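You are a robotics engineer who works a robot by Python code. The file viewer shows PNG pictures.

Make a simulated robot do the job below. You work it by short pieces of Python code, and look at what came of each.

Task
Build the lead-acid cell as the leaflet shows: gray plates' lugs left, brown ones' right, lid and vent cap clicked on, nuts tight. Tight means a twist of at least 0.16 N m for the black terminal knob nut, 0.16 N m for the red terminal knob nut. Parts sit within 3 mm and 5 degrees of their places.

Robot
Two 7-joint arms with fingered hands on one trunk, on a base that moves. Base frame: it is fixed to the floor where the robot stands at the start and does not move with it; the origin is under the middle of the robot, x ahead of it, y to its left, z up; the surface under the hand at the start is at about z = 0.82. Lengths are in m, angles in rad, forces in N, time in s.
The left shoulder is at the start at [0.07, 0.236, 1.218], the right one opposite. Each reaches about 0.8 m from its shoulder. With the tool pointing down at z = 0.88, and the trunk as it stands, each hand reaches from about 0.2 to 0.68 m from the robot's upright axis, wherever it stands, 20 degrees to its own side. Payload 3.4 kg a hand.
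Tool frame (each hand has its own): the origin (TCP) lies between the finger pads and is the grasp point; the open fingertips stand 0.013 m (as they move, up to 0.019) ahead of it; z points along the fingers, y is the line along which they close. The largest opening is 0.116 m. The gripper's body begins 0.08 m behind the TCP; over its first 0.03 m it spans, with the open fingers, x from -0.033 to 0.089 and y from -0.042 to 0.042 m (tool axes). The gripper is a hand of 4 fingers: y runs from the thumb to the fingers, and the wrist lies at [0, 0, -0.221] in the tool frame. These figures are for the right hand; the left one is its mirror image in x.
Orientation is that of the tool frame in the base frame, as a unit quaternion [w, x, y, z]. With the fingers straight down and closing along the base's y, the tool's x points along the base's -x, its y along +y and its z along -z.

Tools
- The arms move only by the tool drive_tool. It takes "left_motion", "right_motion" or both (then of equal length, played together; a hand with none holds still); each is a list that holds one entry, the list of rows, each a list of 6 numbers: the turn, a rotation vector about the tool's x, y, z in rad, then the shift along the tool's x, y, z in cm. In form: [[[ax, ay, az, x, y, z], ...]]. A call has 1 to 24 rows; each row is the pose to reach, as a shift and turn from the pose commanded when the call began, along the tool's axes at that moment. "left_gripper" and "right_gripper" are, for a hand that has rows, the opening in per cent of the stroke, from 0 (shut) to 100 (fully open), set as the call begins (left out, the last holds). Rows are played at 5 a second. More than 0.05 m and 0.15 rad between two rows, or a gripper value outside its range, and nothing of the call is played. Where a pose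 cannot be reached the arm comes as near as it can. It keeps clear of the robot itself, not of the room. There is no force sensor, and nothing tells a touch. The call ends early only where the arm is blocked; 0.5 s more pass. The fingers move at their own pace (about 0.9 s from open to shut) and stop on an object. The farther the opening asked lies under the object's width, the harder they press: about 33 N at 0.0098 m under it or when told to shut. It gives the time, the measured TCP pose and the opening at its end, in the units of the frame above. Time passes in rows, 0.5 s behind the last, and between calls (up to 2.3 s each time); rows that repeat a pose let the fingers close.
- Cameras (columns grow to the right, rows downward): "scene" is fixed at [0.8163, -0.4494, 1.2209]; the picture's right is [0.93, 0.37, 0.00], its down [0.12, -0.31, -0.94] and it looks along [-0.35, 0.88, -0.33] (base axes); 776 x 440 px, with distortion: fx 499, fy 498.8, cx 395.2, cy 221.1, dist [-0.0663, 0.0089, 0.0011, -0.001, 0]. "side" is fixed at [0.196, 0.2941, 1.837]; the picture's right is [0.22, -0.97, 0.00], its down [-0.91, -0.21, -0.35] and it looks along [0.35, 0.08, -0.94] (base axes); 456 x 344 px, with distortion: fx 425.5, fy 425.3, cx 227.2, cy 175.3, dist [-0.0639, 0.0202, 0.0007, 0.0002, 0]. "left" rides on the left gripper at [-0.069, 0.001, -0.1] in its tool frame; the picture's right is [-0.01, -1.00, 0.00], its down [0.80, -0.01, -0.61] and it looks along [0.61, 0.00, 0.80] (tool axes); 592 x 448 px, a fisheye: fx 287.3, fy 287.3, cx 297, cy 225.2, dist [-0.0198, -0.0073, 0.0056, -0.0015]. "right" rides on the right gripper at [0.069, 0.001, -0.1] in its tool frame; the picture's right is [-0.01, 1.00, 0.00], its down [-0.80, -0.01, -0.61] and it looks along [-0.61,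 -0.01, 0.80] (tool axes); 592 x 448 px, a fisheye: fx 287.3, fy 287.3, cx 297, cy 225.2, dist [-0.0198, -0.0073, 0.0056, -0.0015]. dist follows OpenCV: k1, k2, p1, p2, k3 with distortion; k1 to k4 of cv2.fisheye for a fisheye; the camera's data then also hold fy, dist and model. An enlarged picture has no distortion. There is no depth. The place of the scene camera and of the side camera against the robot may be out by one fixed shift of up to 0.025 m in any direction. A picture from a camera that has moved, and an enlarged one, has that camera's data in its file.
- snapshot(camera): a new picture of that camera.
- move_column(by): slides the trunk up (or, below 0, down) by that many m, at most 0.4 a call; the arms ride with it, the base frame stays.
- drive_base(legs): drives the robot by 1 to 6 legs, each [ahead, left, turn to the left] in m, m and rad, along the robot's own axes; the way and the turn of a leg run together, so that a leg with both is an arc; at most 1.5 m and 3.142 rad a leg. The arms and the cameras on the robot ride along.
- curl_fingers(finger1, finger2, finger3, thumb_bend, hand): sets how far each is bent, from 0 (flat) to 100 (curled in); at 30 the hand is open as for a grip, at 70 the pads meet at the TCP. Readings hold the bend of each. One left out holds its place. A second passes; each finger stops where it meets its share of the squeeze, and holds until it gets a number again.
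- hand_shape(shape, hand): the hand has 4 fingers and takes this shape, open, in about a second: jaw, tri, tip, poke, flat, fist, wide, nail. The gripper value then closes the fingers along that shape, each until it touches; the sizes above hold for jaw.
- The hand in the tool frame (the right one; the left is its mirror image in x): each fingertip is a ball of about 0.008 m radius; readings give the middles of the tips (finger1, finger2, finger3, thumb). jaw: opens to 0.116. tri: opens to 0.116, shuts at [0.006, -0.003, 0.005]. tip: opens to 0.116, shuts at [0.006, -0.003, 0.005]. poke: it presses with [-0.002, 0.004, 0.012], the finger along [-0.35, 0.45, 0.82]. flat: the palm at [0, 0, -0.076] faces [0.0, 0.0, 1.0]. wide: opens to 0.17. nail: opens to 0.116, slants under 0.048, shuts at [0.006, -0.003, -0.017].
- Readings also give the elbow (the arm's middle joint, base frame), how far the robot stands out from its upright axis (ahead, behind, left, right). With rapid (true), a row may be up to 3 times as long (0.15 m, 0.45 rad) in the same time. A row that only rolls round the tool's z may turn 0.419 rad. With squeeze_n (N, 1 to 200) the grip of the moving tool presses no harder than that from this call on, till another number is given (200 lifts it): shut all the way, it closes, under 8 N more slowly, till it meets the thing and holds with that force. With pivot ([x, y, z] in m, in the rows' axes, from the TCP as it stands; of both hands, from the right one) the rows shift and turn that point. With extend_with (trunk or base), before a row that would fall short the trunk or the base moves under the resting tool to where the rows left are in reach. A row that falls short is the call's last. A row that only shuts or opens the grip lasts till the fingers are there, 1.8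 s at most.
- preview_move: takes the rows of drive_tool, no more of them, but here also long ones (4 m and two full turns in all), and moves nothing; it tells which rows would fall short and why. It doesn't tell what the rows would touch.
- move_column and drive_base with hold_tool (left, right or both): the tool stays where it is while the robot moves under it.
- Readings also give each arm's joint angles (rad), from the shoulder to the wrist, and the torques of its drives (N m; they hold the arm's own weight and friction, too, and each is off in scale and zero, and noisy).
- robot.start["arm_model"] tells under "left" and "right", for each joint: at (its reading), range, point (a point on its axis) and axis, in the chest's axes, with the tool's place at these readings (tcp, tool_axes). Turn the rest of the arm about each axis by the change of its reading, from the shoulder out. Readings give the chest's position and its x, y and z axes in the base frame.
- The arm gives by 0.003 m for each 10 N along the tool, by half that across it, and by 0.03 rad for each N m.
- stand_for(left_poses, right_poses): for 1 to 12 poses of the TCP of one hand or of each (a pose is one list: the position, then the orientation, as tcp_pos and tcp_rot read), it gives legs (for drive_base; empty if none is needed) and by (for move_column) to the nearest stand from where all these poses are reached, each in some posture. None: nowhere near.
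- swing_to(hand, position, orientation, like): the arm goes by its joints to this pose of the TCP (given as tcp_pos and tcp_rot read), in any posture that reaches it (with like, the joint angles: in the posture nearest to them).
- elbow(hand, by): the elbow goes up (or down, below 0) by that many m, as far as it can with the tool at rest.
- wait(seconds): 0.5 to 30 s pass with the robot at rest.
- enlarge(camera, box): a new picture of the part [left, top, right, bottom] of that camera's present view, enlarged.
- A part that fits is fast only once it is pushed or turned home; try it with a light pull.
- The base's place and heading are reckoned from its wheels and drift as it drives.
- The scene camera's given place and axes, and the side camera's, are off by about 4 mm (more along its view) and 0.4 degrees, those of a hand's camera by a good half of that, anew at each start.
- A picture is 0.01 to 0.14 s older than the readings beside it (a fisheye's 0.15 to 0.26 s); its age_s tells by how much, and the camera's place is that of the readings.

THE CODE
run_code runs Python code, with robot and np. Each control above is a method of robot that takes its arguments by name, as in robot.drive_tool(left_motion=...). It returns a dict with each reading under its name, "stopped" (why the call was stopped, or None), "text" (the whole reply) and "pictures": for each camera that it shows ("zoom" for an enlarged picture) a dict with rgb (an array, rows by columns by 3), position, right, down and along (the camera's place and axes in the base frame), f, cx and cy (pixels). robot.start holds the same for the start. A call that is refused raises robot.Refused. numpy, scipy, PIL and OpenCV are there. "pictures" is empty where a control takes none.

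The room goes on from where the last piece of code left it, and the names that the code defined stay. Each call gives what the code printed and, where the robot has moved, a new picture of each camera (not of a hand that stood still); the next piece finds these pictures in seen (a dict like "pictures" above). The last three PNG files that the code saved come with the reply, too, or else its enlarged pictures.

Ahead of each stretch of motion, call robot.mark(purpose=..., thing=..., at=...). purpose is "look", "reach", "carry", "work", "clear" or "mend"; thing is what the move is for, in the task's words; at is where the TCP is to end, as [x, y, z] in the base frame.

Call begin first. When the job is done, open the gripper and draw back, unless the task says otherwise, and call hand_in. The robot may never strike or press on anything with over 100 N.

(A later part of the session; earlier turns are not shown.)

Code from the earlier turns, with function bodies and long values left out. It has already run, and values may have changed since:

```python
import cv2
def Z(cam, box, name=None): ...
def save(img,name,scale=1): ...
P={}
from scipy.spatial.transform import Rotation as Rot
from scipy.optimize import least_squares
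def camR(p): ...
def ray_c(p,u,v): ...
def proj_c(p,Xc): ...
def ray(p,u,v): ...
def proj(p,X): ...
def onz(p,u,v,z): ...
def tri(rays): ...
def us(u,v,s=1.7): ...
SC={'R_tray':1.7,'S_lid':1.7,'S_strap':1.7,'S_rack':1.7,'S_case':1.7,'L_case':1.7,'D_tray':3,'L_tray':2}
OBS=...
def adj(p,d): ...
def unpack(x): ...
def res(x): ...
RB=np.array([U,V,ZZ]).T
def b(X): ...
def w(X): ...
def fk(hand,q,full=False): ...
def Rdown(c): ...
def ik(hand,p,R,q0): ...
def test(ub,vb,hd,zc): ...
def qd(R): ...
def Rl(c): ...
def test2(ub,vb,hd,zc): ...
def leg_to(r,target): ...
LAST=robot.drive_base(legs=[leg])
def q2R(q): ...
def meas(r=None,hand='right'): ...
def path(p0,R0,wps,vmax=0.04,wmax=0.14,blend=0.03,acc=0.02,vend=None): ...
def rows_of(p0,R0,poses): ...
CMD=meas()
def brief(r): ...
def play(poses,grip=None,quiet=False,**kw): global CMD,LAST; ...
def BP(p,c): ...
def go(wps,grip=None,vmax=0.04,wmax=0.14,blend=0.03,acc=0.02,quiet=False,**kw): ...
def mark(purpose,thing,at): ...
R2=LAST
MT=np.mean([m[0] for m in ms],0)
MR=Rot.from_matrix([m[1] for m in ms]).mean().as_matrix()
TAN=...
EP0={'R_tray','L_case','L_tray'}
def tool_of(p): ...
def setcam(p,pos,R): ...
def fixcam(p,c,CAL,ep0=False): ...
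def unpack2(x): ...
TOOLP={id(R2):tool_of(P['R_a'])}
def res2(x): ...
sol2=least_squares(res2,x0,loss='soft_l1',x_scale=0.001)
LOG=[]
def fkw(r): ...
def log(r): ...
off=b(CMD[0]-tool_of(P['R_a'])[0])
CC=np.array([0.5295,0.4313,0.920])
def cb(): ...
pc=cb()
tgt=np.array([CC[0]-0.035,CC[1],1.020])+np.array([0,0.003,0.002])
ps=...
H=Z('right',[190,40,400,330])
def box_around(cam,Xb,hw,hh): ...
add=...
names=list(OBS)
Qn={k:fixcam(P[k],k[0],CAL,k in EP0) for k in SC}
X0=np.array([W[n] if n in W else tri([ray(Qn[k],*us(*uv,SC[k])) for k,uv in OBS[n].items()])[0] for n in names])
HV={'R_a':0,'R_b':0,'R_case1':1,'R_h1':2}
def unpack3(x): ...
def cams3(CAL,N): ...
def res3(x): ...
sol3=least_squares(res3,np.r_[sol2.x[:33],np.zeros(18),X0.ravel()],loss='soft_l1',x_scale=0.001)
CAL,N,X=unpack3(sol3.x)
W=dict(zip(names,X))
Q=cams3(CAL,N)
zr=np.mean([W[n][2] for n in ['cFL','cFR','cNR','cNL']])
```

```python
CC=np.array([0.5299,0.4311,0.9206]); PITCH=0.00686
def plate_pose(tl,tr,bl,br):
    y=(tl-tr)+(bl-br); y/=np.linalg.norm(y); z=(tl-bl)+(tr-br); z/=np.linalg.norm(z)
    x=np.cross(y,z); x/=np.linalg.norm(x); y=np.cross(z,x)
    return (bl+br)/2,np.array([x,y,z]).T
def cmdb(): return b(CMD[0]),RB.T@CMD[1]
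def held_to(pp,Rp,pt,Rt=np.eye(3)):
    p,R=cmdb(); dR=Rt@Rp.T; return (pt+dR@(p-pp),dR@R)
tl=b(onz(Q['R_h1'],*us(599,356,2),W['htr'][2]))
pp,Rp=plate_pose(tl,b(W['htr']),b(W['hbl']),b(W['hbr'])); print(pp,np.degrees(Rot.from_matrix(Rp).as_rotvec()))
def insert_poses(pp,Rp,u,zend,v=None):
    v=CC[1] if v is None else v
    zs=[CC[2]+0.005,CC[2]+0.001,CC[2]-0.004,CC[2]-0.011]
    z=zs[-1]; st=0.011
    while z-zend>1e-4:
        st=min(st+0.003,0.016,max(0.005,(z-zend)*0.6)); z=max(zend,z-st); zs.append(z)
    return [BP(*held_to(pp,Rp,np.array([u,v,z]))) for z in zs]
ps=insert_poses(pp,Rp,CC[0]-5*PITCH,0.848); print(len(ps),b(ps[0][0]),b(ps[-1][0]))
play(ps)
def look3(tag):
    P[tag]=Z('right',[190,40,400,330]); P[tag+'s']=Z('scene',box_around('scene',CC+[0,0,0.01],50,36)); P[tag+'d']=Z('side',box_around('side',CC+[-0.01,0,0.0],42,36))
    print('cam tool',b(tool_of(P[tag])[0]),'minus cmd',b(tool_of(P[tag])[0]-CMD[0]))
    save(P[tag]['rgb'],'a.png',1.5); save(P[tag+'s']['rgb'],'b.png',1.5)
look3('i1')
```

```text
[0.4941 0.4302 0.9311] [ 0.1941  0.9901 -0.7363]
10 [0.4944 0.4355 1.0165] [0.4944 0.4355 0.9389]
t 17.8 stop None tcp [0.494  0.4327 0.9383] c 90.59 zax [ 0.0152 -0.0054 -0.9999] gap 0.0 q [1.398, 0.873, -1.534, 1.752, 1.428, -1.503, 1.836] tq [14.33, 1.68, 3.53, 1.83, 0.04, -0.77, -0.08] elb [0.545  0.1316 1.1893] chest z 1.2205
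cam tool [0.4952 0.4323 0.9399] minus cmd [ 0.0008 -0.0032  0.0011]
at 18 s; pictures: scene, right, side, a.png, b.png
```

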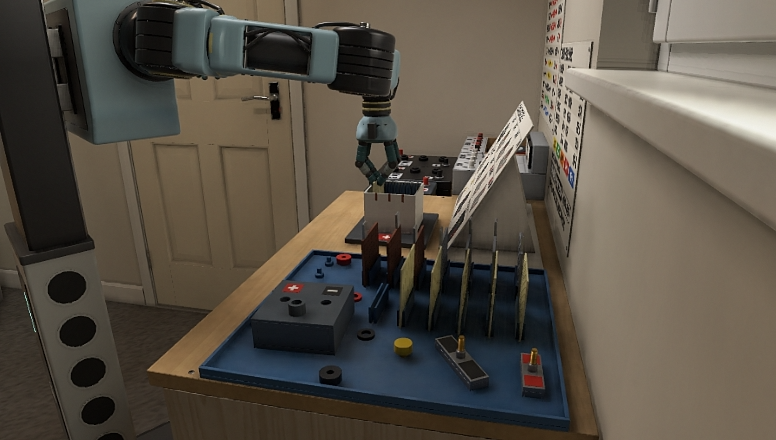

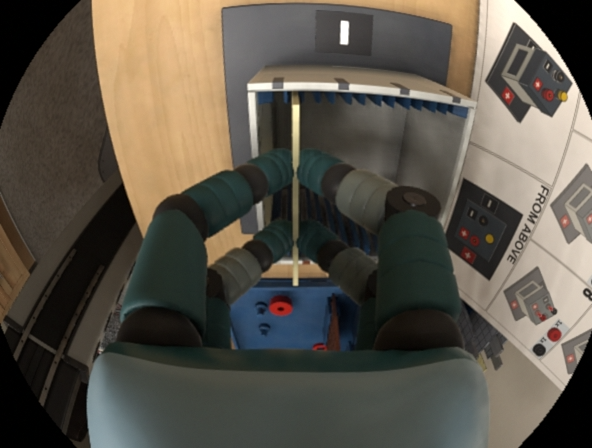

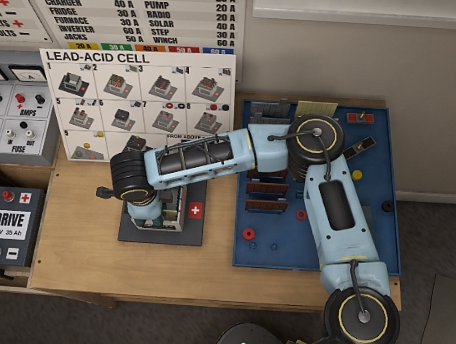

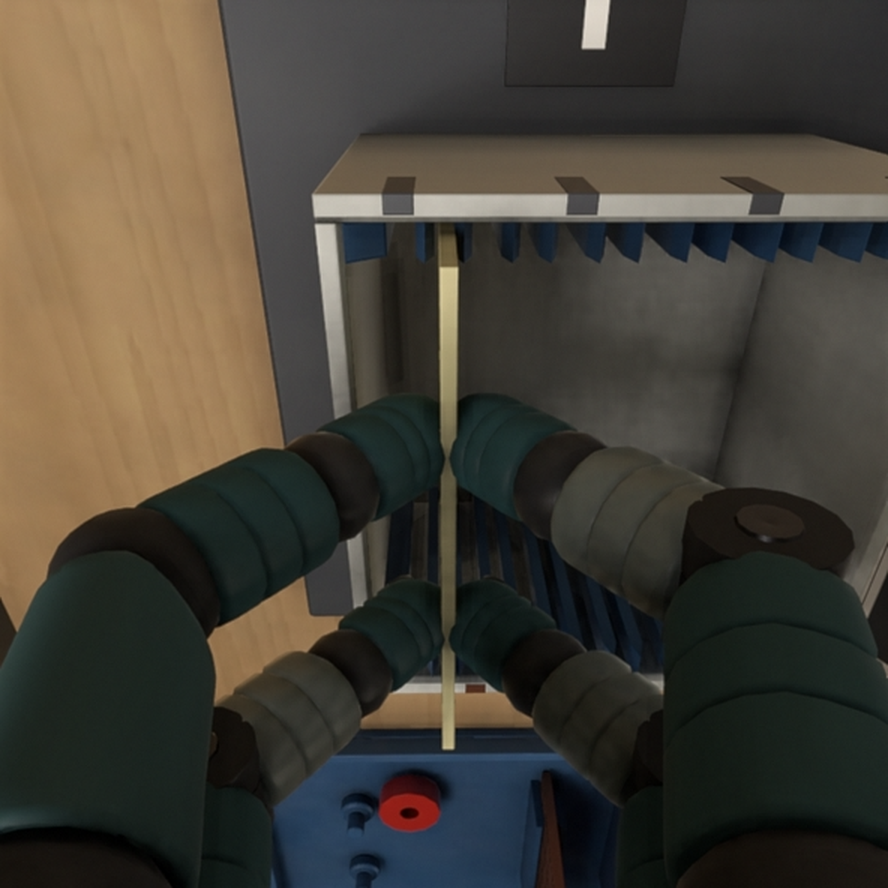

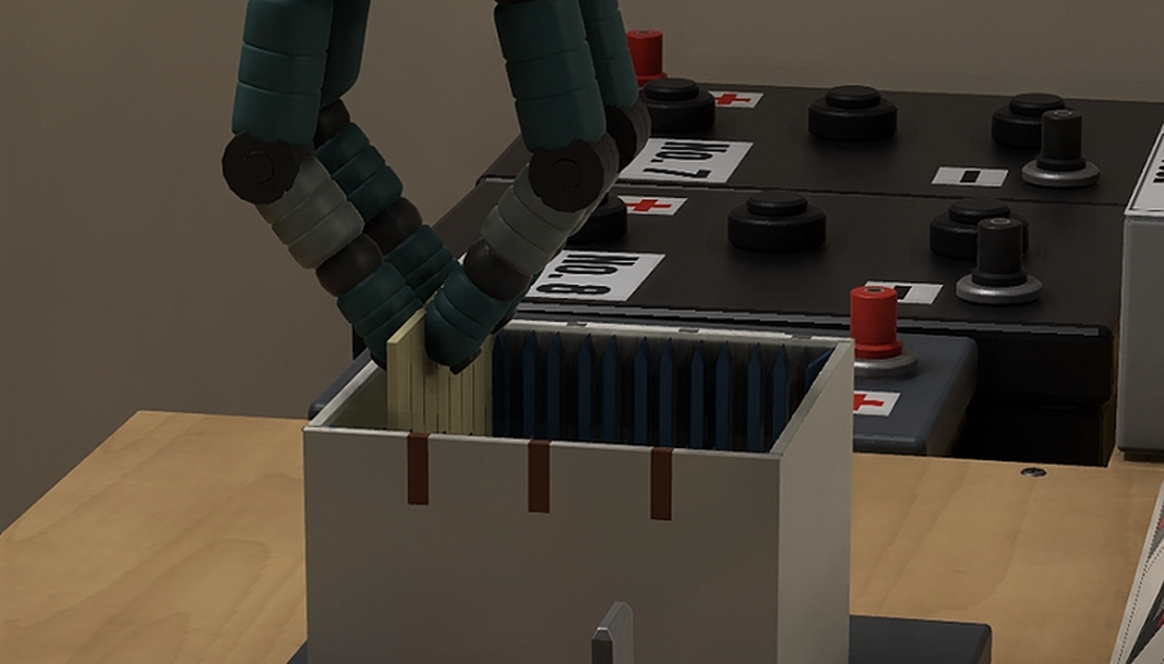

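```python
def release_and_go(wps,open0,open1,rise=0.02,thing='separator',nxt='separator',**kw):
    p,R=cmdb()
    mark('clear',thing,p+[0,0,rise])
    if abs(open0-open1)<0.1:
        ps=path(*CMD,[BP(p+[0,0,rise],R)]+[BP(*x) for x in wps],vmax=0.044,acc=0.012,blend=0.02,**kw)
        mark('reach',nxt,wps[-1][0]); return play([CMD]+ps,grip=open0)
    play([CMD]+path(*CMD,[BP(p+[0,0,rise],R)],vmax=0.02,acc=0.012),grip=open0,quiet=True)
    mark('reach',nxt,wps[-1][0])
    return go(wps,grip=open1,vmax=0.044,acc=0.012,blend=0.02,**kw)
US=[0.5860,0.6279,0.6699,0.7116,0.7536,0.7954]
def sep_wps(i,dz=0.0,du=0.0):
    g=np.array([US[i]-0.0003+du,0.0754,0.9203+dz]); p,R=cmdb()
    return [(np.array([p[0],p[1],0.975]),90),(np.array([max(p[0],g[0]-0.1),0.25,0.985]),90),(g+[0,0,0.055],90),(g,90)]
release_and_go(sep_wps(1),10,10)
def lookg():
    P['g']=Z('right',[220,70,370,300]); print('cam tool',b(tool_of(P['g'])[0]),'minus cmd',b(tool_of(P['g'])[0]-CMD[0]))
    P['cs']=Z('scene',box_around('scene',CC+[0,0,0.0],40,24))
    save(P['g']['rgb'],'a.png',1.5); save(P['cs']['rgb'],'b.png',1.5)
lookg()
```

```text
t 23.0 stop None tcp [0.6272 0.0717 0.9209] c 90.02 zax [ 0.  0. -1.] gap 0.0141 q [1.389, 2.037, -1.695, 2.011, 1.524, -1.276, 0.939] tq [0.85, 1.52, 3.39, 0.78, 0.02, 0.01, 0.02] elb [ 0.4325 -0.1441  1.2303] chest z 1.2175
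cam tool [0.6279 0.0718 0.9205] minus cmd [ 0.0003 -0.0036  0.0002]
at 23 s; pictures: scene, right, side, a.png, b.png
```

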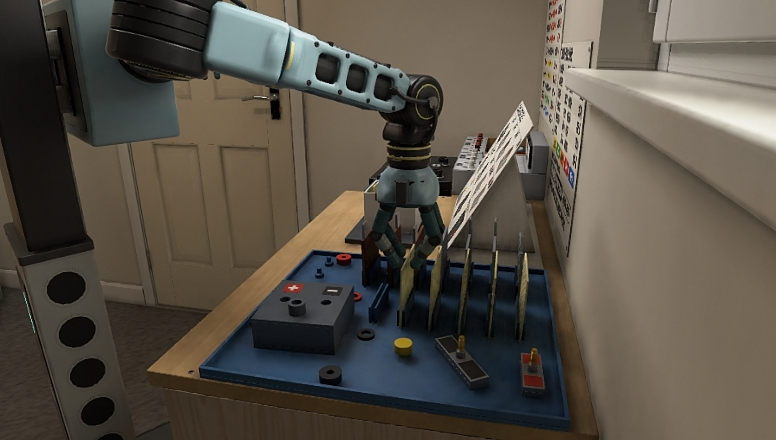

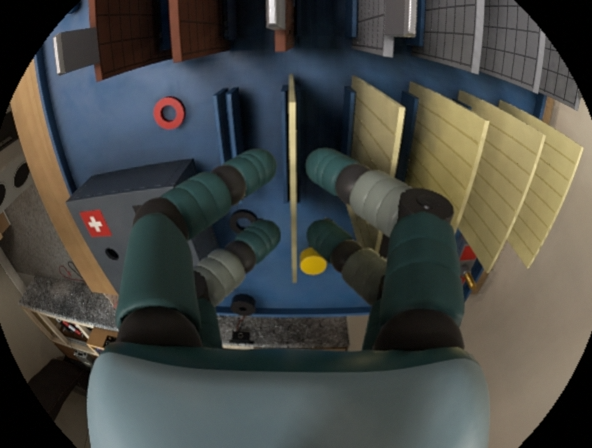

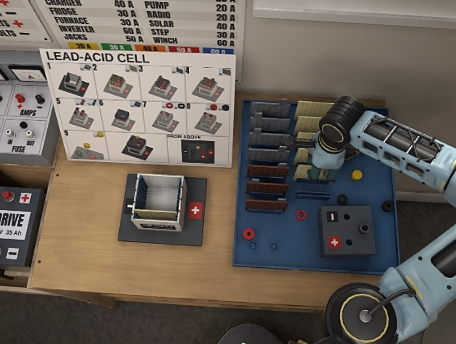

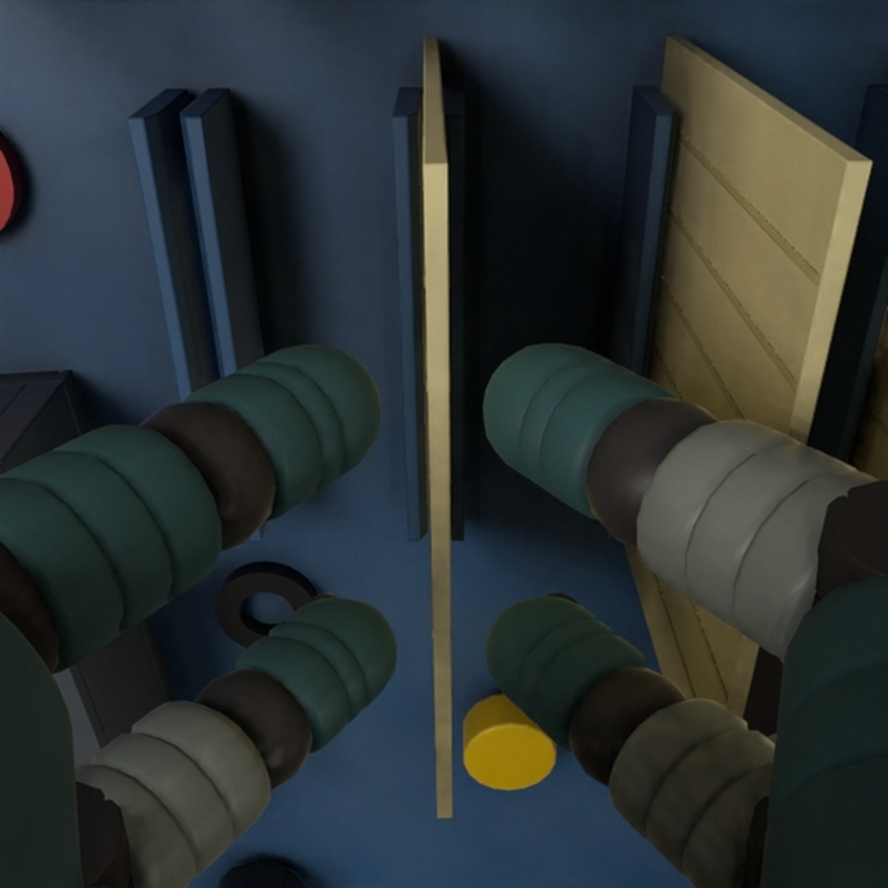

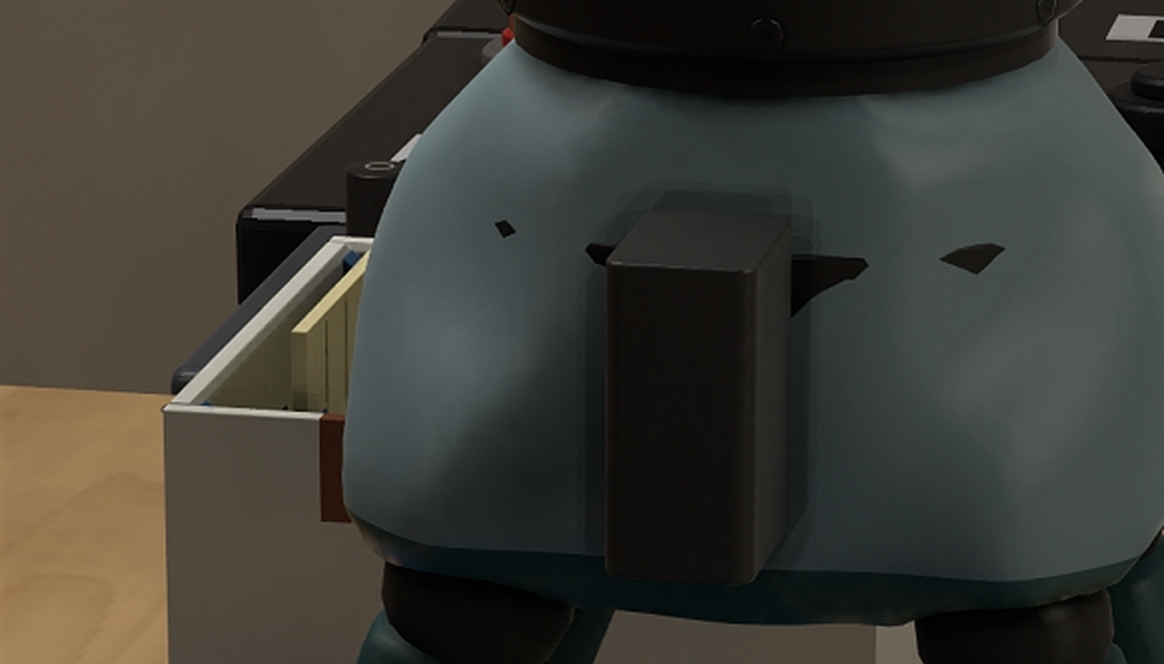

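```python
PW=0.0957
def tcam(p):  # hand camera in the tool frame
    return setcam(p,MT+CAL['R'][:3],Rot.from_rotvec(CAL['R'][3:]).as_matrix()@MR)
def top_in_tool(p,near,far,s):
    c=tcam(p); f=lambda z:(onz(c,*us(*near,s),z),onz(c,*us(*far,s),z))
    z=least_squares(lambda z:np.linalg.norm(f(z[0])[0]-f(z[0])[1])-PW,[0.0]).x[0]; a,b_=f(z); return (a+b_)/2,a,b_
print(top_in_tool(P['h1'],(599,356),(598,1000),2))
print(top_in_tool(P['g'],(436,163),(445,817),1.5))
def onv(p,u,v,vv):
    o,d=ray(p,u,v); o=b(o);d=b(d); return o+d*(vv-o[1])/d[1]
print('seated top',onv(adj(P['cs'],CAL['S']),*us(300,333,1.5),CC[1]-PW/2), 'corner',onv(adj(P['cs'],CAL['S']),*us(164,408,1.5),0.3787))
def pick_carry(thing,slot_u,zh,d=(0,0,0),c=90,via=None,sq=15,vt=None,Rt=None):
    p,R=cmdb(); p=p+np.array(d); tgt=np.array([slot_u-0.001,CC[1]+0.0040 if vt is None else vt,zh])
    mark('carry',thing,[tgt[0],tgt[1],0.95])
    if via is None: via=[(p+[0,0,0.125],R),([(p[0]+tgt[0])/2-0.02,0.30,1.045],c)]
    first=[BP(p,R)] if np.linalg.norm(d)>0 else [CMD]
    ps=path(*BP(p,R),[BP(*x) for x in via]+[BP([tgt[0],tgt[1],zh+0.018],c if Rt is None else Rt),BP(tgt,c if Rt is None else Rt)],vmax=0.042,acc=0.012,blend=0.025)
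    play(first+ps,grip=0,squeeze_n=sq)
def lookh():
    P['h']=Z('right',[190,40,400,330]); P['hs']=Z('scene',box_around('scene',CC+[0,0,0.04],60,50)); P['hd']=Z('side',box_around('side',CC+[-0.01,0,0.0],42,36))
    print('cam tool',b(tool_of(P['h'])[0]),'minus cmd',b(tool_of(P['h'])[0]-CMD[0]),LAST['right_fingertips'])
    save(P['h']['rgb'],'a.png',2); save(P['hs']['rgb'],'b.png',2)
pick_carry('separator',CC[0]-3*PITCH,1.024,d=(0,0,-0.001)); lookh()
```

```text
(array([-0.0008,  0.0012, -0.0027]), array([ 0.047 ,  0.0017, -0.0027]), array([-0.0487,  0.0007, -0.0027]))
(array([-0.0003,  0.0003, -0.0006]), array([ 0.0476,  0.0004, -0.0006]), array([-0.0481,  0.0002, -0.0006]))
seated top [0.496  0.3832 0.9321] corner [0.4759 0.3787 0.9205]
t 28.4 stop None tcp [0.5106 0.4313 1.0247] c 90.1 zax [ 0.  0. -1.] gap 0.0012 q [1.477, 0.888, -1.37, 1.724, 1.532, -1.703, 1.791] tq [15.85, 1.13, 4.53, 0.91, -0.01, -0.02, -0.11] elb [0.5472 0.1295 1.2083] chest z 1.2188
cam tool [0.5102 0.4302 1.0245] minus cmd [ 0.0019 -0.0049  0.0005] [[0.0189, 0.0055, 0.0036], [-0.0191, 0.0074, 0.0039], [-0.0183, -0.0061, 0.0034], [0.0188, -0.0063, 0.0031]]
at 28 s; pictures: scene, right, side, a.png, b.png
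```

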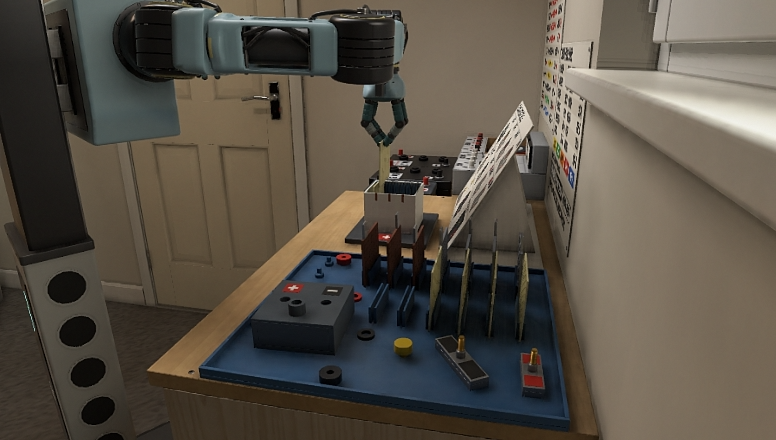

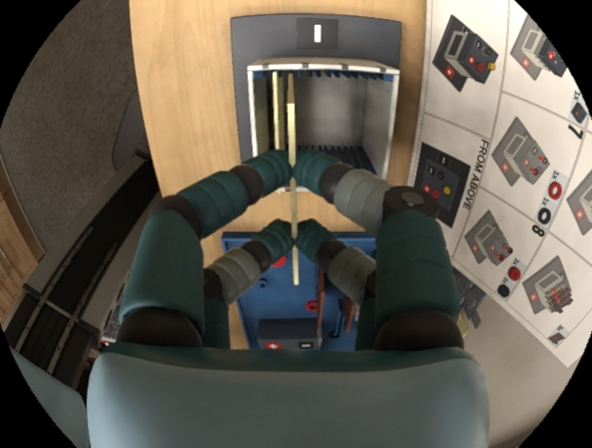

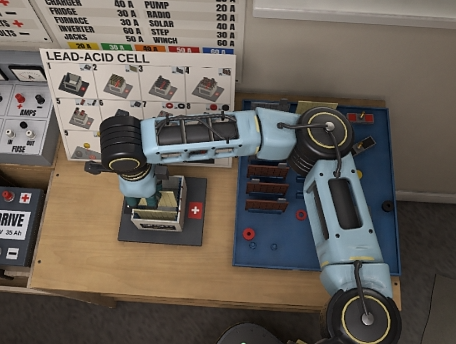

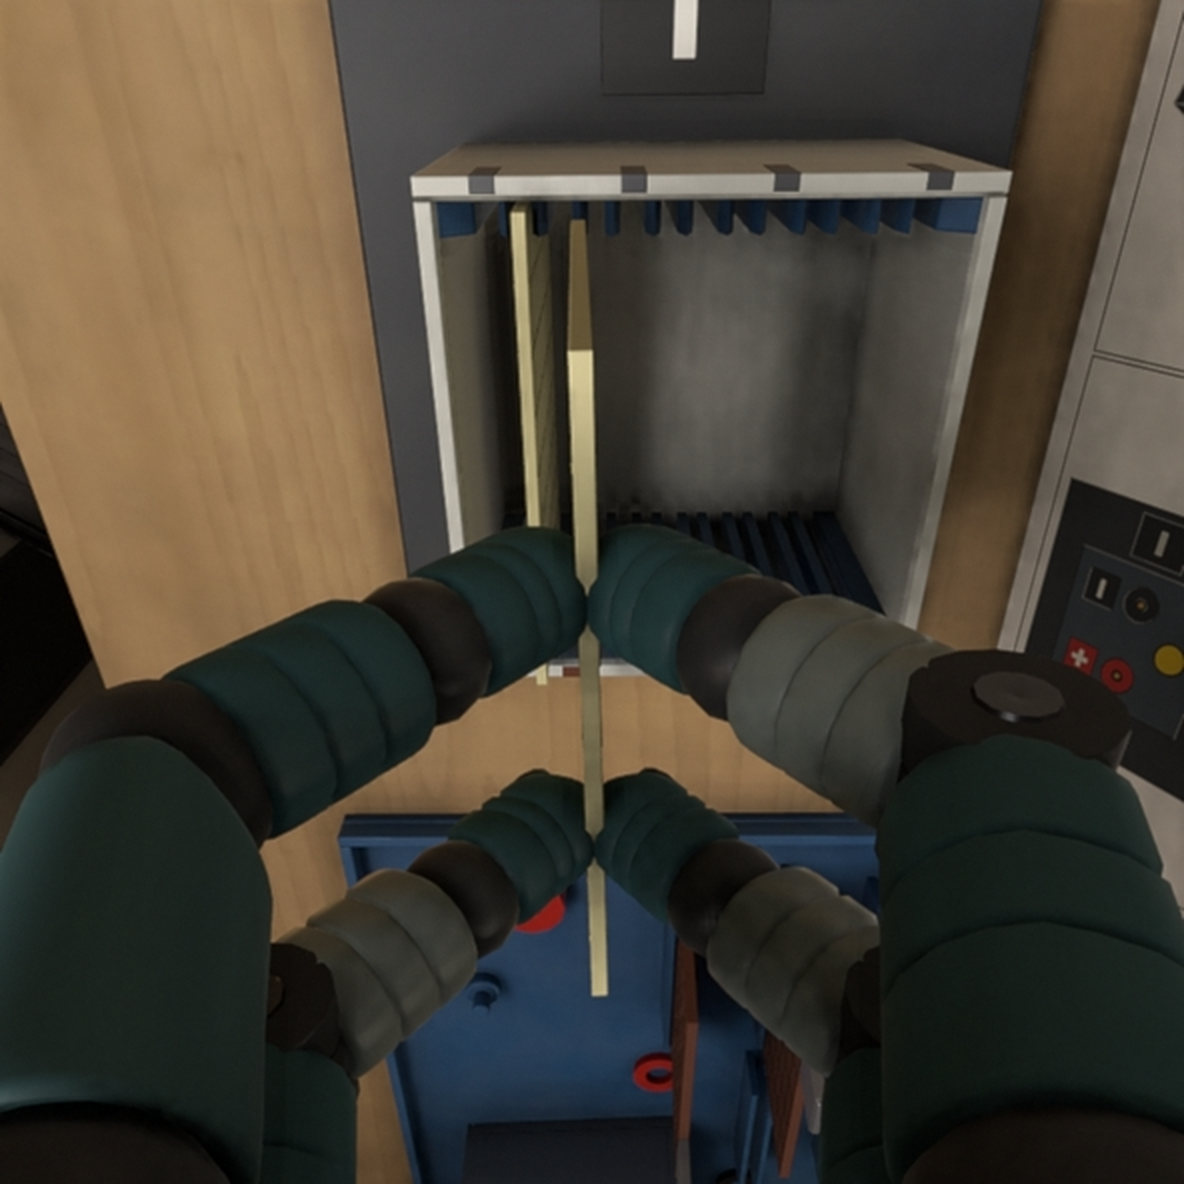

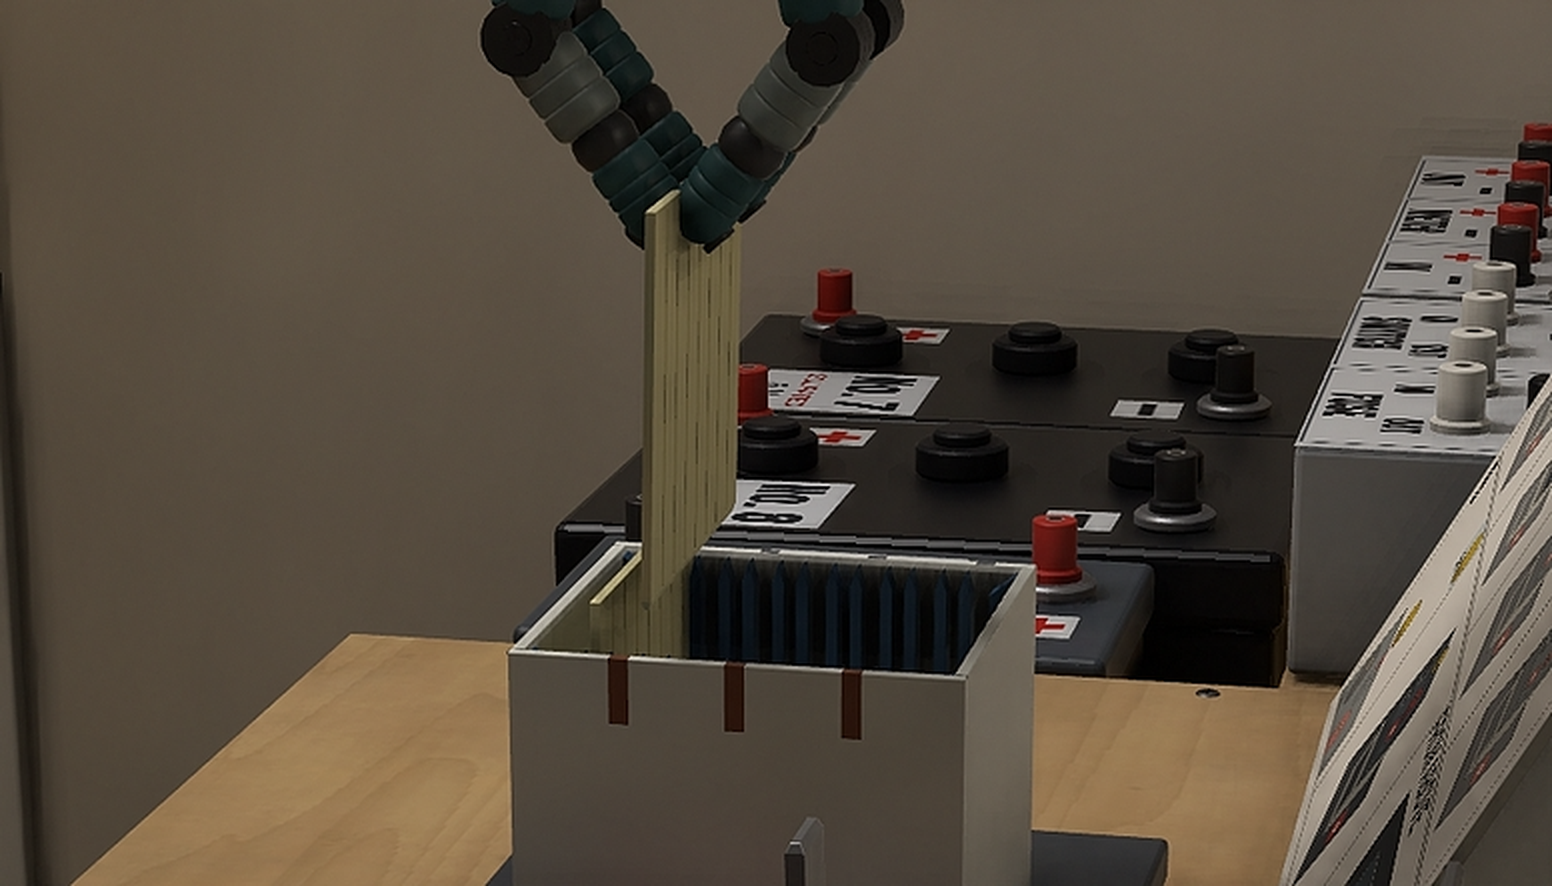

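```python
def fit_hover(nl,fl,tn,tf,bn,s_top=None,s_bot=None,PH=0.094,extra={},flip=False,pw=None,verbose=True):
    """nl, fl: the two outer top corners of the wall under the camera (near, far in u); tn/tf/bn: plate corners near/far from the camera"""
    pw=pw or PW; sg=-1 if flip else 1
    H0=fixcam(P['h'],'R',CAL); Sq=adj(P['hs'],CAL['S']); t,Rt=tool_of(P['h']); tb=b(t)
    cpts=[(W['cNR' if flip else 'cNL'],nl),(W['cFR' if flip else 'cFL'],fl)]+[(w(k),v) for k,v in extra.items()]
    def corners(x):
        R=Rot.from_rotvec(x[9:12]).as_matrix(); c=x[6:9]
        return lambda v,z: w(c+R@np.array([0,v,z]))
    def f(x):
        H=adj(H0,x[:6]); C=corners(x); r=list(x[:3]/0.001)+list(x[3:6]/0.002)+list(x[9:12]/0.05)
        for Xw,uv in cpts: r+=list((proj(H,Xw)[0]-us(*uv,2))*2)
        for Xw,uv in ((C(sg*pw/2,PH),tn),(C(-sg*pw/2,PH),tf),(C(sg*pw/2,0.001),bn)):
            if uv: r+=list((proj(H,Xw)[0]-us(*uv,2))*2)
        for Xw,uv in ((C(-pw/2,PH),s_top),(C(-pw/2,0.0),s_bot)):
            if uv: r+=list((proj(Sq,Xw)[0]-us(*uv,2))*2/1.5)
        return np.array(r)
    s=least_squares(f,np.r_[np.zeros(6),tb-[0,0,PH-0.002],np.zeros(3)],x_scale=0.001)
    pp=s.x[6:9]; Rp=Rot.from_rotvec(s.x[9:12]).as_matrix()
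    print('cam corr',b(s.x[:3])*1000,'bottom',pp,'deg',np.degrees(s.x[9:12]),'res',np.round(s.fun[9:],1))
    return pp,Rp
pp,Rp=fit_hover((411,176),(1011,170),(580,350),(600,995),(577,220),(650,211),(647,606))
```

```text
cam corr [-1.1053  0.0288 -0.5428] bottom [0.5072 0.43   0.9321] deg [0.1004 1.3769 0.9475] res [-0.9 -0.5 -0.4  0.8 -0.5  0.1  1.  -0.1  0.9 -0.4 -0.3 -1.5 -2.   1.4]
at 28 s; pictures: none, as the robot has not moved
```

```python
def insert(pp,Rp,u,tcp_z_end):
    zt=0.5*(b(tool_of(P['h'])[0])[2]+b(meas()[0])[2]); zend=pp[2]-(zt-tcp_z_end)
    ps=insert_poses(pp,Rp,u,zend); play(ps)
    P['i']=Z('right',[190,40,400,330]); P['is']=Z('scene',box_around('scene',CC+[0,0,0.01],50,36))
    print('cam tool',b(tool_of(P['i'])[0]),'minus cmd',b(tool_of(P['i'])[0]-CMD[0]))
    save(P['i']['rgb'],'a.png',2); save(P['is']['rgb'],'b.png',1.2)
insert(pp,Rp,CC[0]-3*PITCH,0.9485)
```

```text
t 30.7 stop None tcp [0.509  0.4325 0.9485] c 89.05 zax [ 0.0228  0.0008 -0.9997] gap 0.0013 q [1.344, 0.876, -1.429, 1.724, 1.4, -1.562, 1.819] tq [15.79, 1.02, 3.9, 1.17, -0.11, 0.18, -0.09] elb [0.5421 0.1279 1.1787] chest z 1.2188
cam tool [0.5081 0.4325 0.9491] minus cmd [-0.0002 -0.0039  0.0012]
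at 31 s; pictures: scene, right, side, a.png, b.png
```

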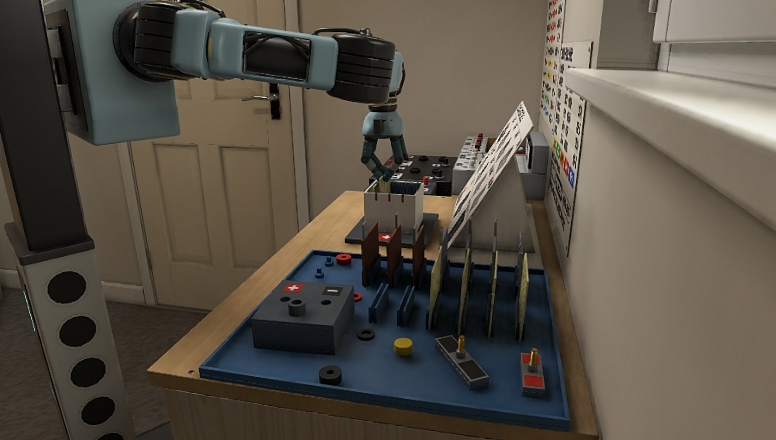

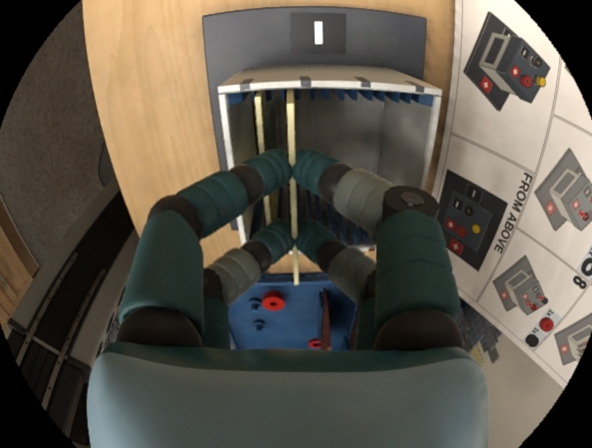

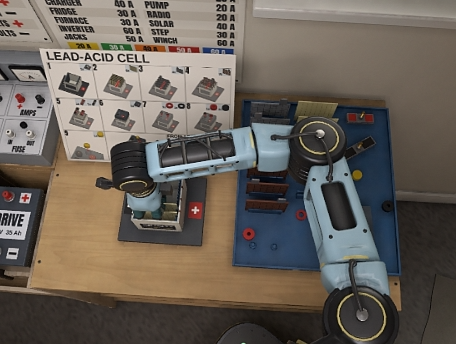

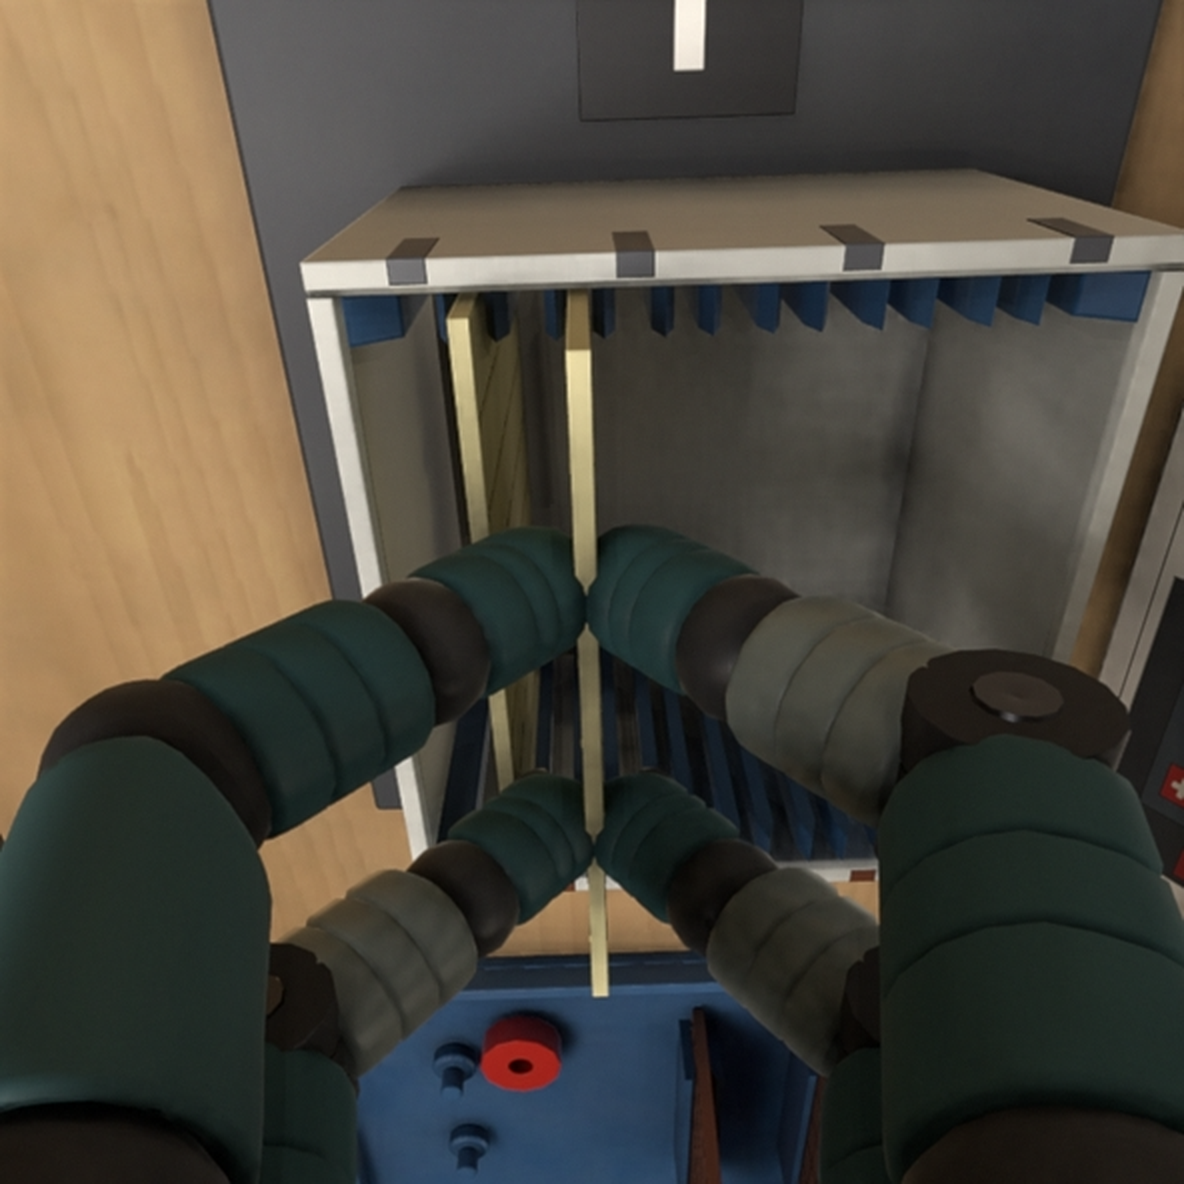

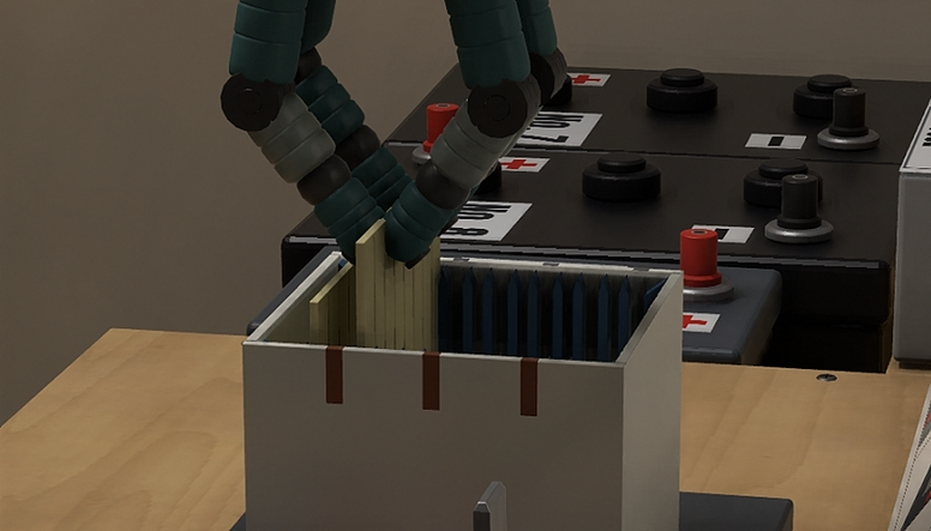

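```python
def sep_wps(i,dz=0.0,du=0.0,R=90):
    g=np.array([US[i]-0.0003+du,0.0756,0.9190+dz]); p,_=cmdb()
    return [(np.array([p[0],p[1],0.975]),90),(np.array([min(0.64,max(p[0],g[0]-0.1)),0.25,0.985]),90),(g+[0,0,0.055],R),(g,R)]
def grasp_err(target):
    P['g']=Z('right',[220,70,370,300]); e=0.5*(b(tool_of(P['g'])[0])+b(meas()[0]))-np.array(target); print('grasp err mm',np.round(e*1000,1)); return e
def next_sep(i):
    release_and_go(sep_wps(i),10,10)
    e=grasp_err([US[i],0.0720,0.9192]); assert np.abs(e).max()<0.003
    pick_carry('separator',CC[0]+(2*i-5)*PITCH+0.001,1.024,d=np.where(np.abs(e)>0.001,-e,0),vt=CC[1]+0.0048); lookh()
next_sep(2)
```

```text
t 35.6 stop None tcp [0.6695 0.0706 0.9179] c 89.94 zax [-0.0026  0.0031 -1.    ] gap 0.0119 q [1.255, 1.93, -1.595, 1.82, 1.606, -1.232, 0.846] tq [3.55, 3.37, 4.11, 0.77, 0.06, -0.21, 0.0] elb [ 0.4539 -0.1278  1.2392] chest z 1.2186
grasp err mm [-0.1 -0.7 -2. ]
t 39.9 stop None tcp [0.5227 0.4351 1.0257] c 89.94 zax [-0.0026  0.0031 -1.    ] gap 0.0 q [1.405, 0.88, -1.283, 1.682, 1.482, -1.735, 1.745] tq [16.11, 1.36, 4.55, 2.03, -0.06, 0.04, -0.16] elb [0.5424 0.1281 1.1976] chest z 1.2227
cam tool [0.5244 0.4333 1.025 ] minus cmd [ 0.0014 -0.0026  0.001 ] [[0.0195, 0.0082, 0.0034], [-0.0189, 0.0069, 0.0041], [-0.0186, -0.0052, 0.0044], [0.0189, -0.0047, 0.0035]]
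at 40 s; pictures: scene, right, side, a.png, b.png
```

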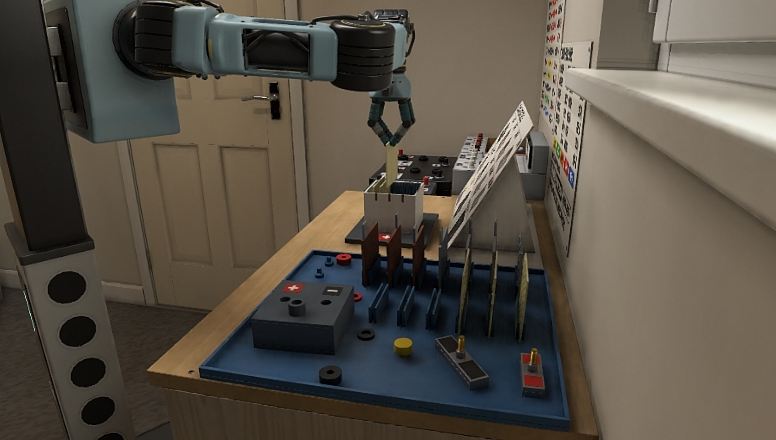

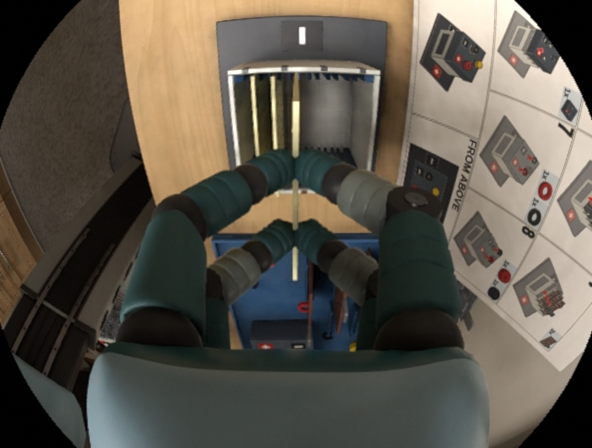

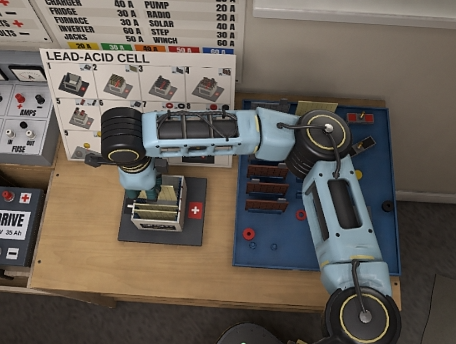

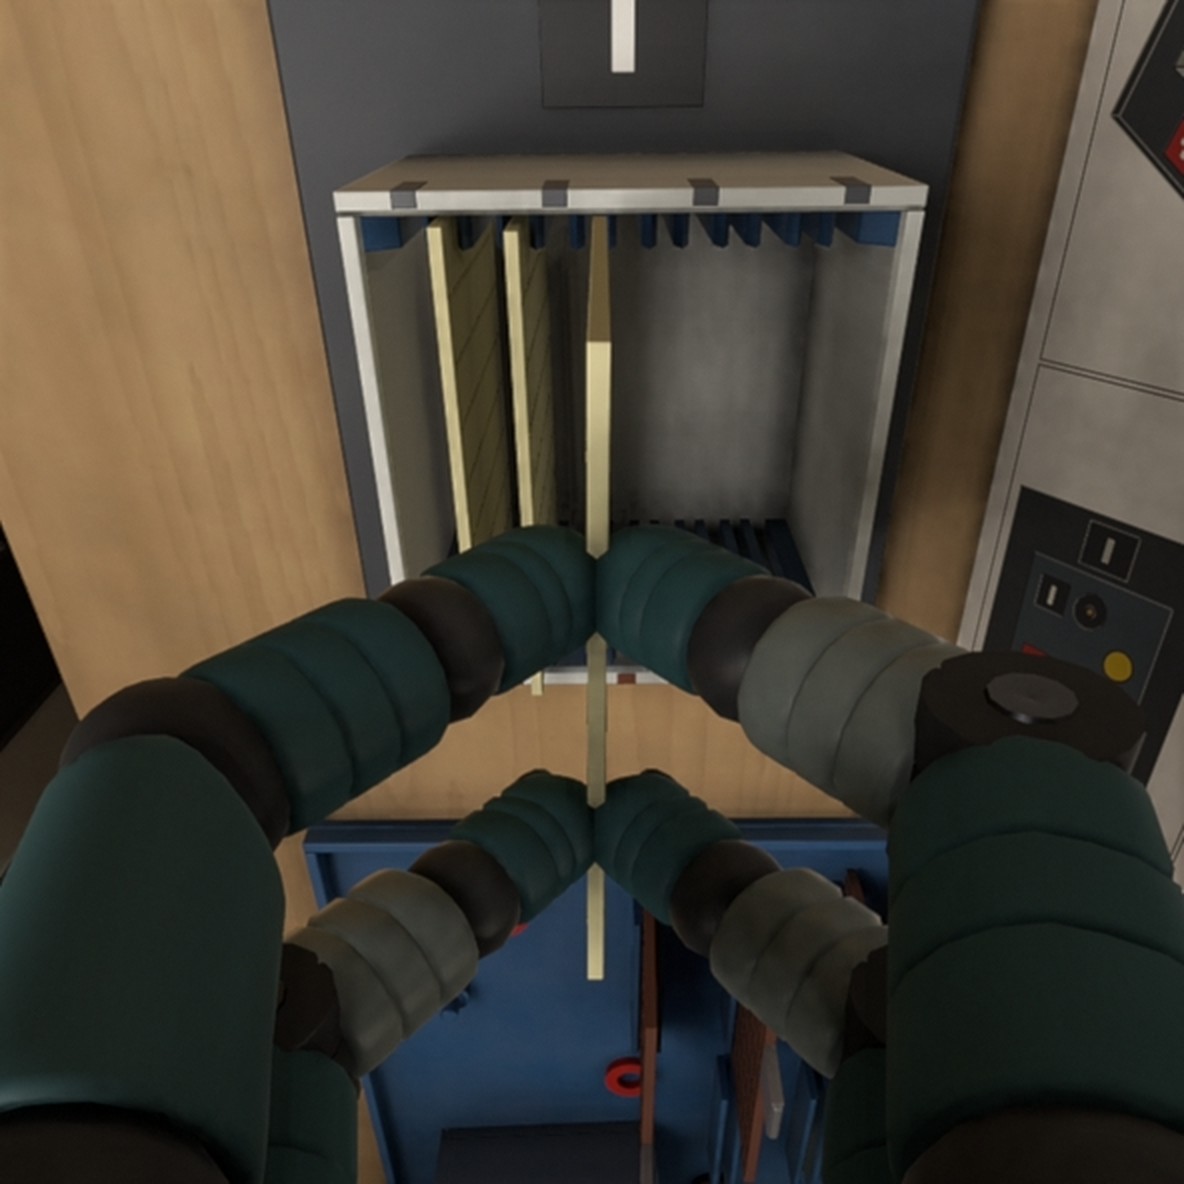

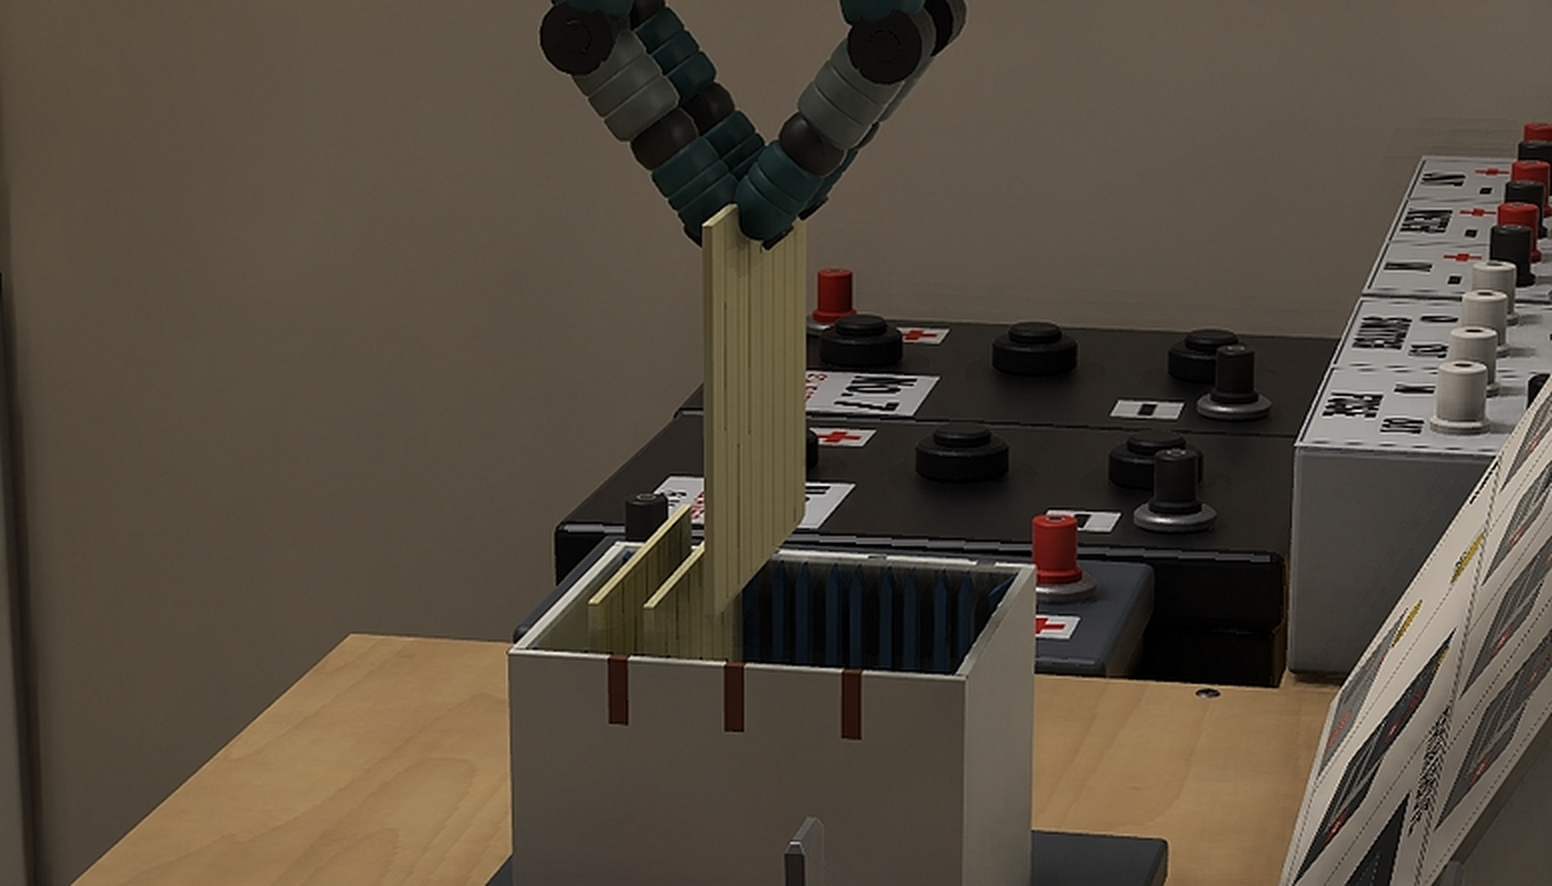

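```python
pp,Rp=fit_hover((333,191),(929,185),(598,342),(595,979),(599,216),(707,223),(711,619))
assert abs(pp[0]-(CC[0]-PITCH))<0.004
def insert(pp,Rp,u,tcp_z_end,show=True):
    zt=0.5*(b(tool_of(P['h'])[0])[2]+b(meas()[0])[2]); zend=pp[2]-(zt-tcp_z_end)
    ps=insert_poses(pp,Rp,u,zend); play(ps)
    P['i']=Z('right',[190,40,400,330]); P['is']=Z('scene',box_around('scene',CC+[0,0,0.01],50,36))
    print('cam tool',b(tool_of(P['i'])[0]),'minus cmd',b(tool_of(P['i'])[0]-CMD[0]))
    # has the plate moved in the fingers? compare the strip of the hand picture around it
    A=cv2.cvtColor(P['h']['rgb'],cv2.COLOR_RGB2GRAY).astype(np.float32);B=cv2.cvtColor(P['i']['rgb'],cv2.COLOR_RGB2GRAY).astype(np.float32)
    strip=np.hstack([P['h']['rgb'][:,230:370],P['i']['rgb'][:,230:370]])
    s2=cv2.resize(P['is']['rgb'],(int(776*592/443),592))
    save(np.hstack([strip,s2[:,150:800]]),'c.png',1)
insert(pp,Rp,CC[0]-PITCH,0.9485)
```

```text
cam corr [-1.1735 -0.9506 -0.7646] bottom [0.5238 0.4325 0.9294] deg [ 0.3479  0.1508 -0.8482] res [ 0.9  0.1 -1.1 -0.2 -0.2 -0.1  0.   0.5  0.4 -0.3  0.7 -0.6 -0.9  1.4]
t 42.2 stop None tcp [0.5214 0.4313 0.9479] c 90.91 zax [ 0.0011 -0.0043 -1.    ] gap 0.0 q [1.269, 0.873, -1.337, 1.669, 1.379, -1.593, 1.717] tq [16.11, 1.41, 4.22, 2.5, -0.03, 0.01, -0.04] elb [0.5426 0.1277 1.1685] chest z 1.2227
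cam tool [0.5226 0.4319 0.9477] minus cmd [ 0.0007 -0.0032  0.0006]
at 42 s; pictures: scene, right, side, c.png
```

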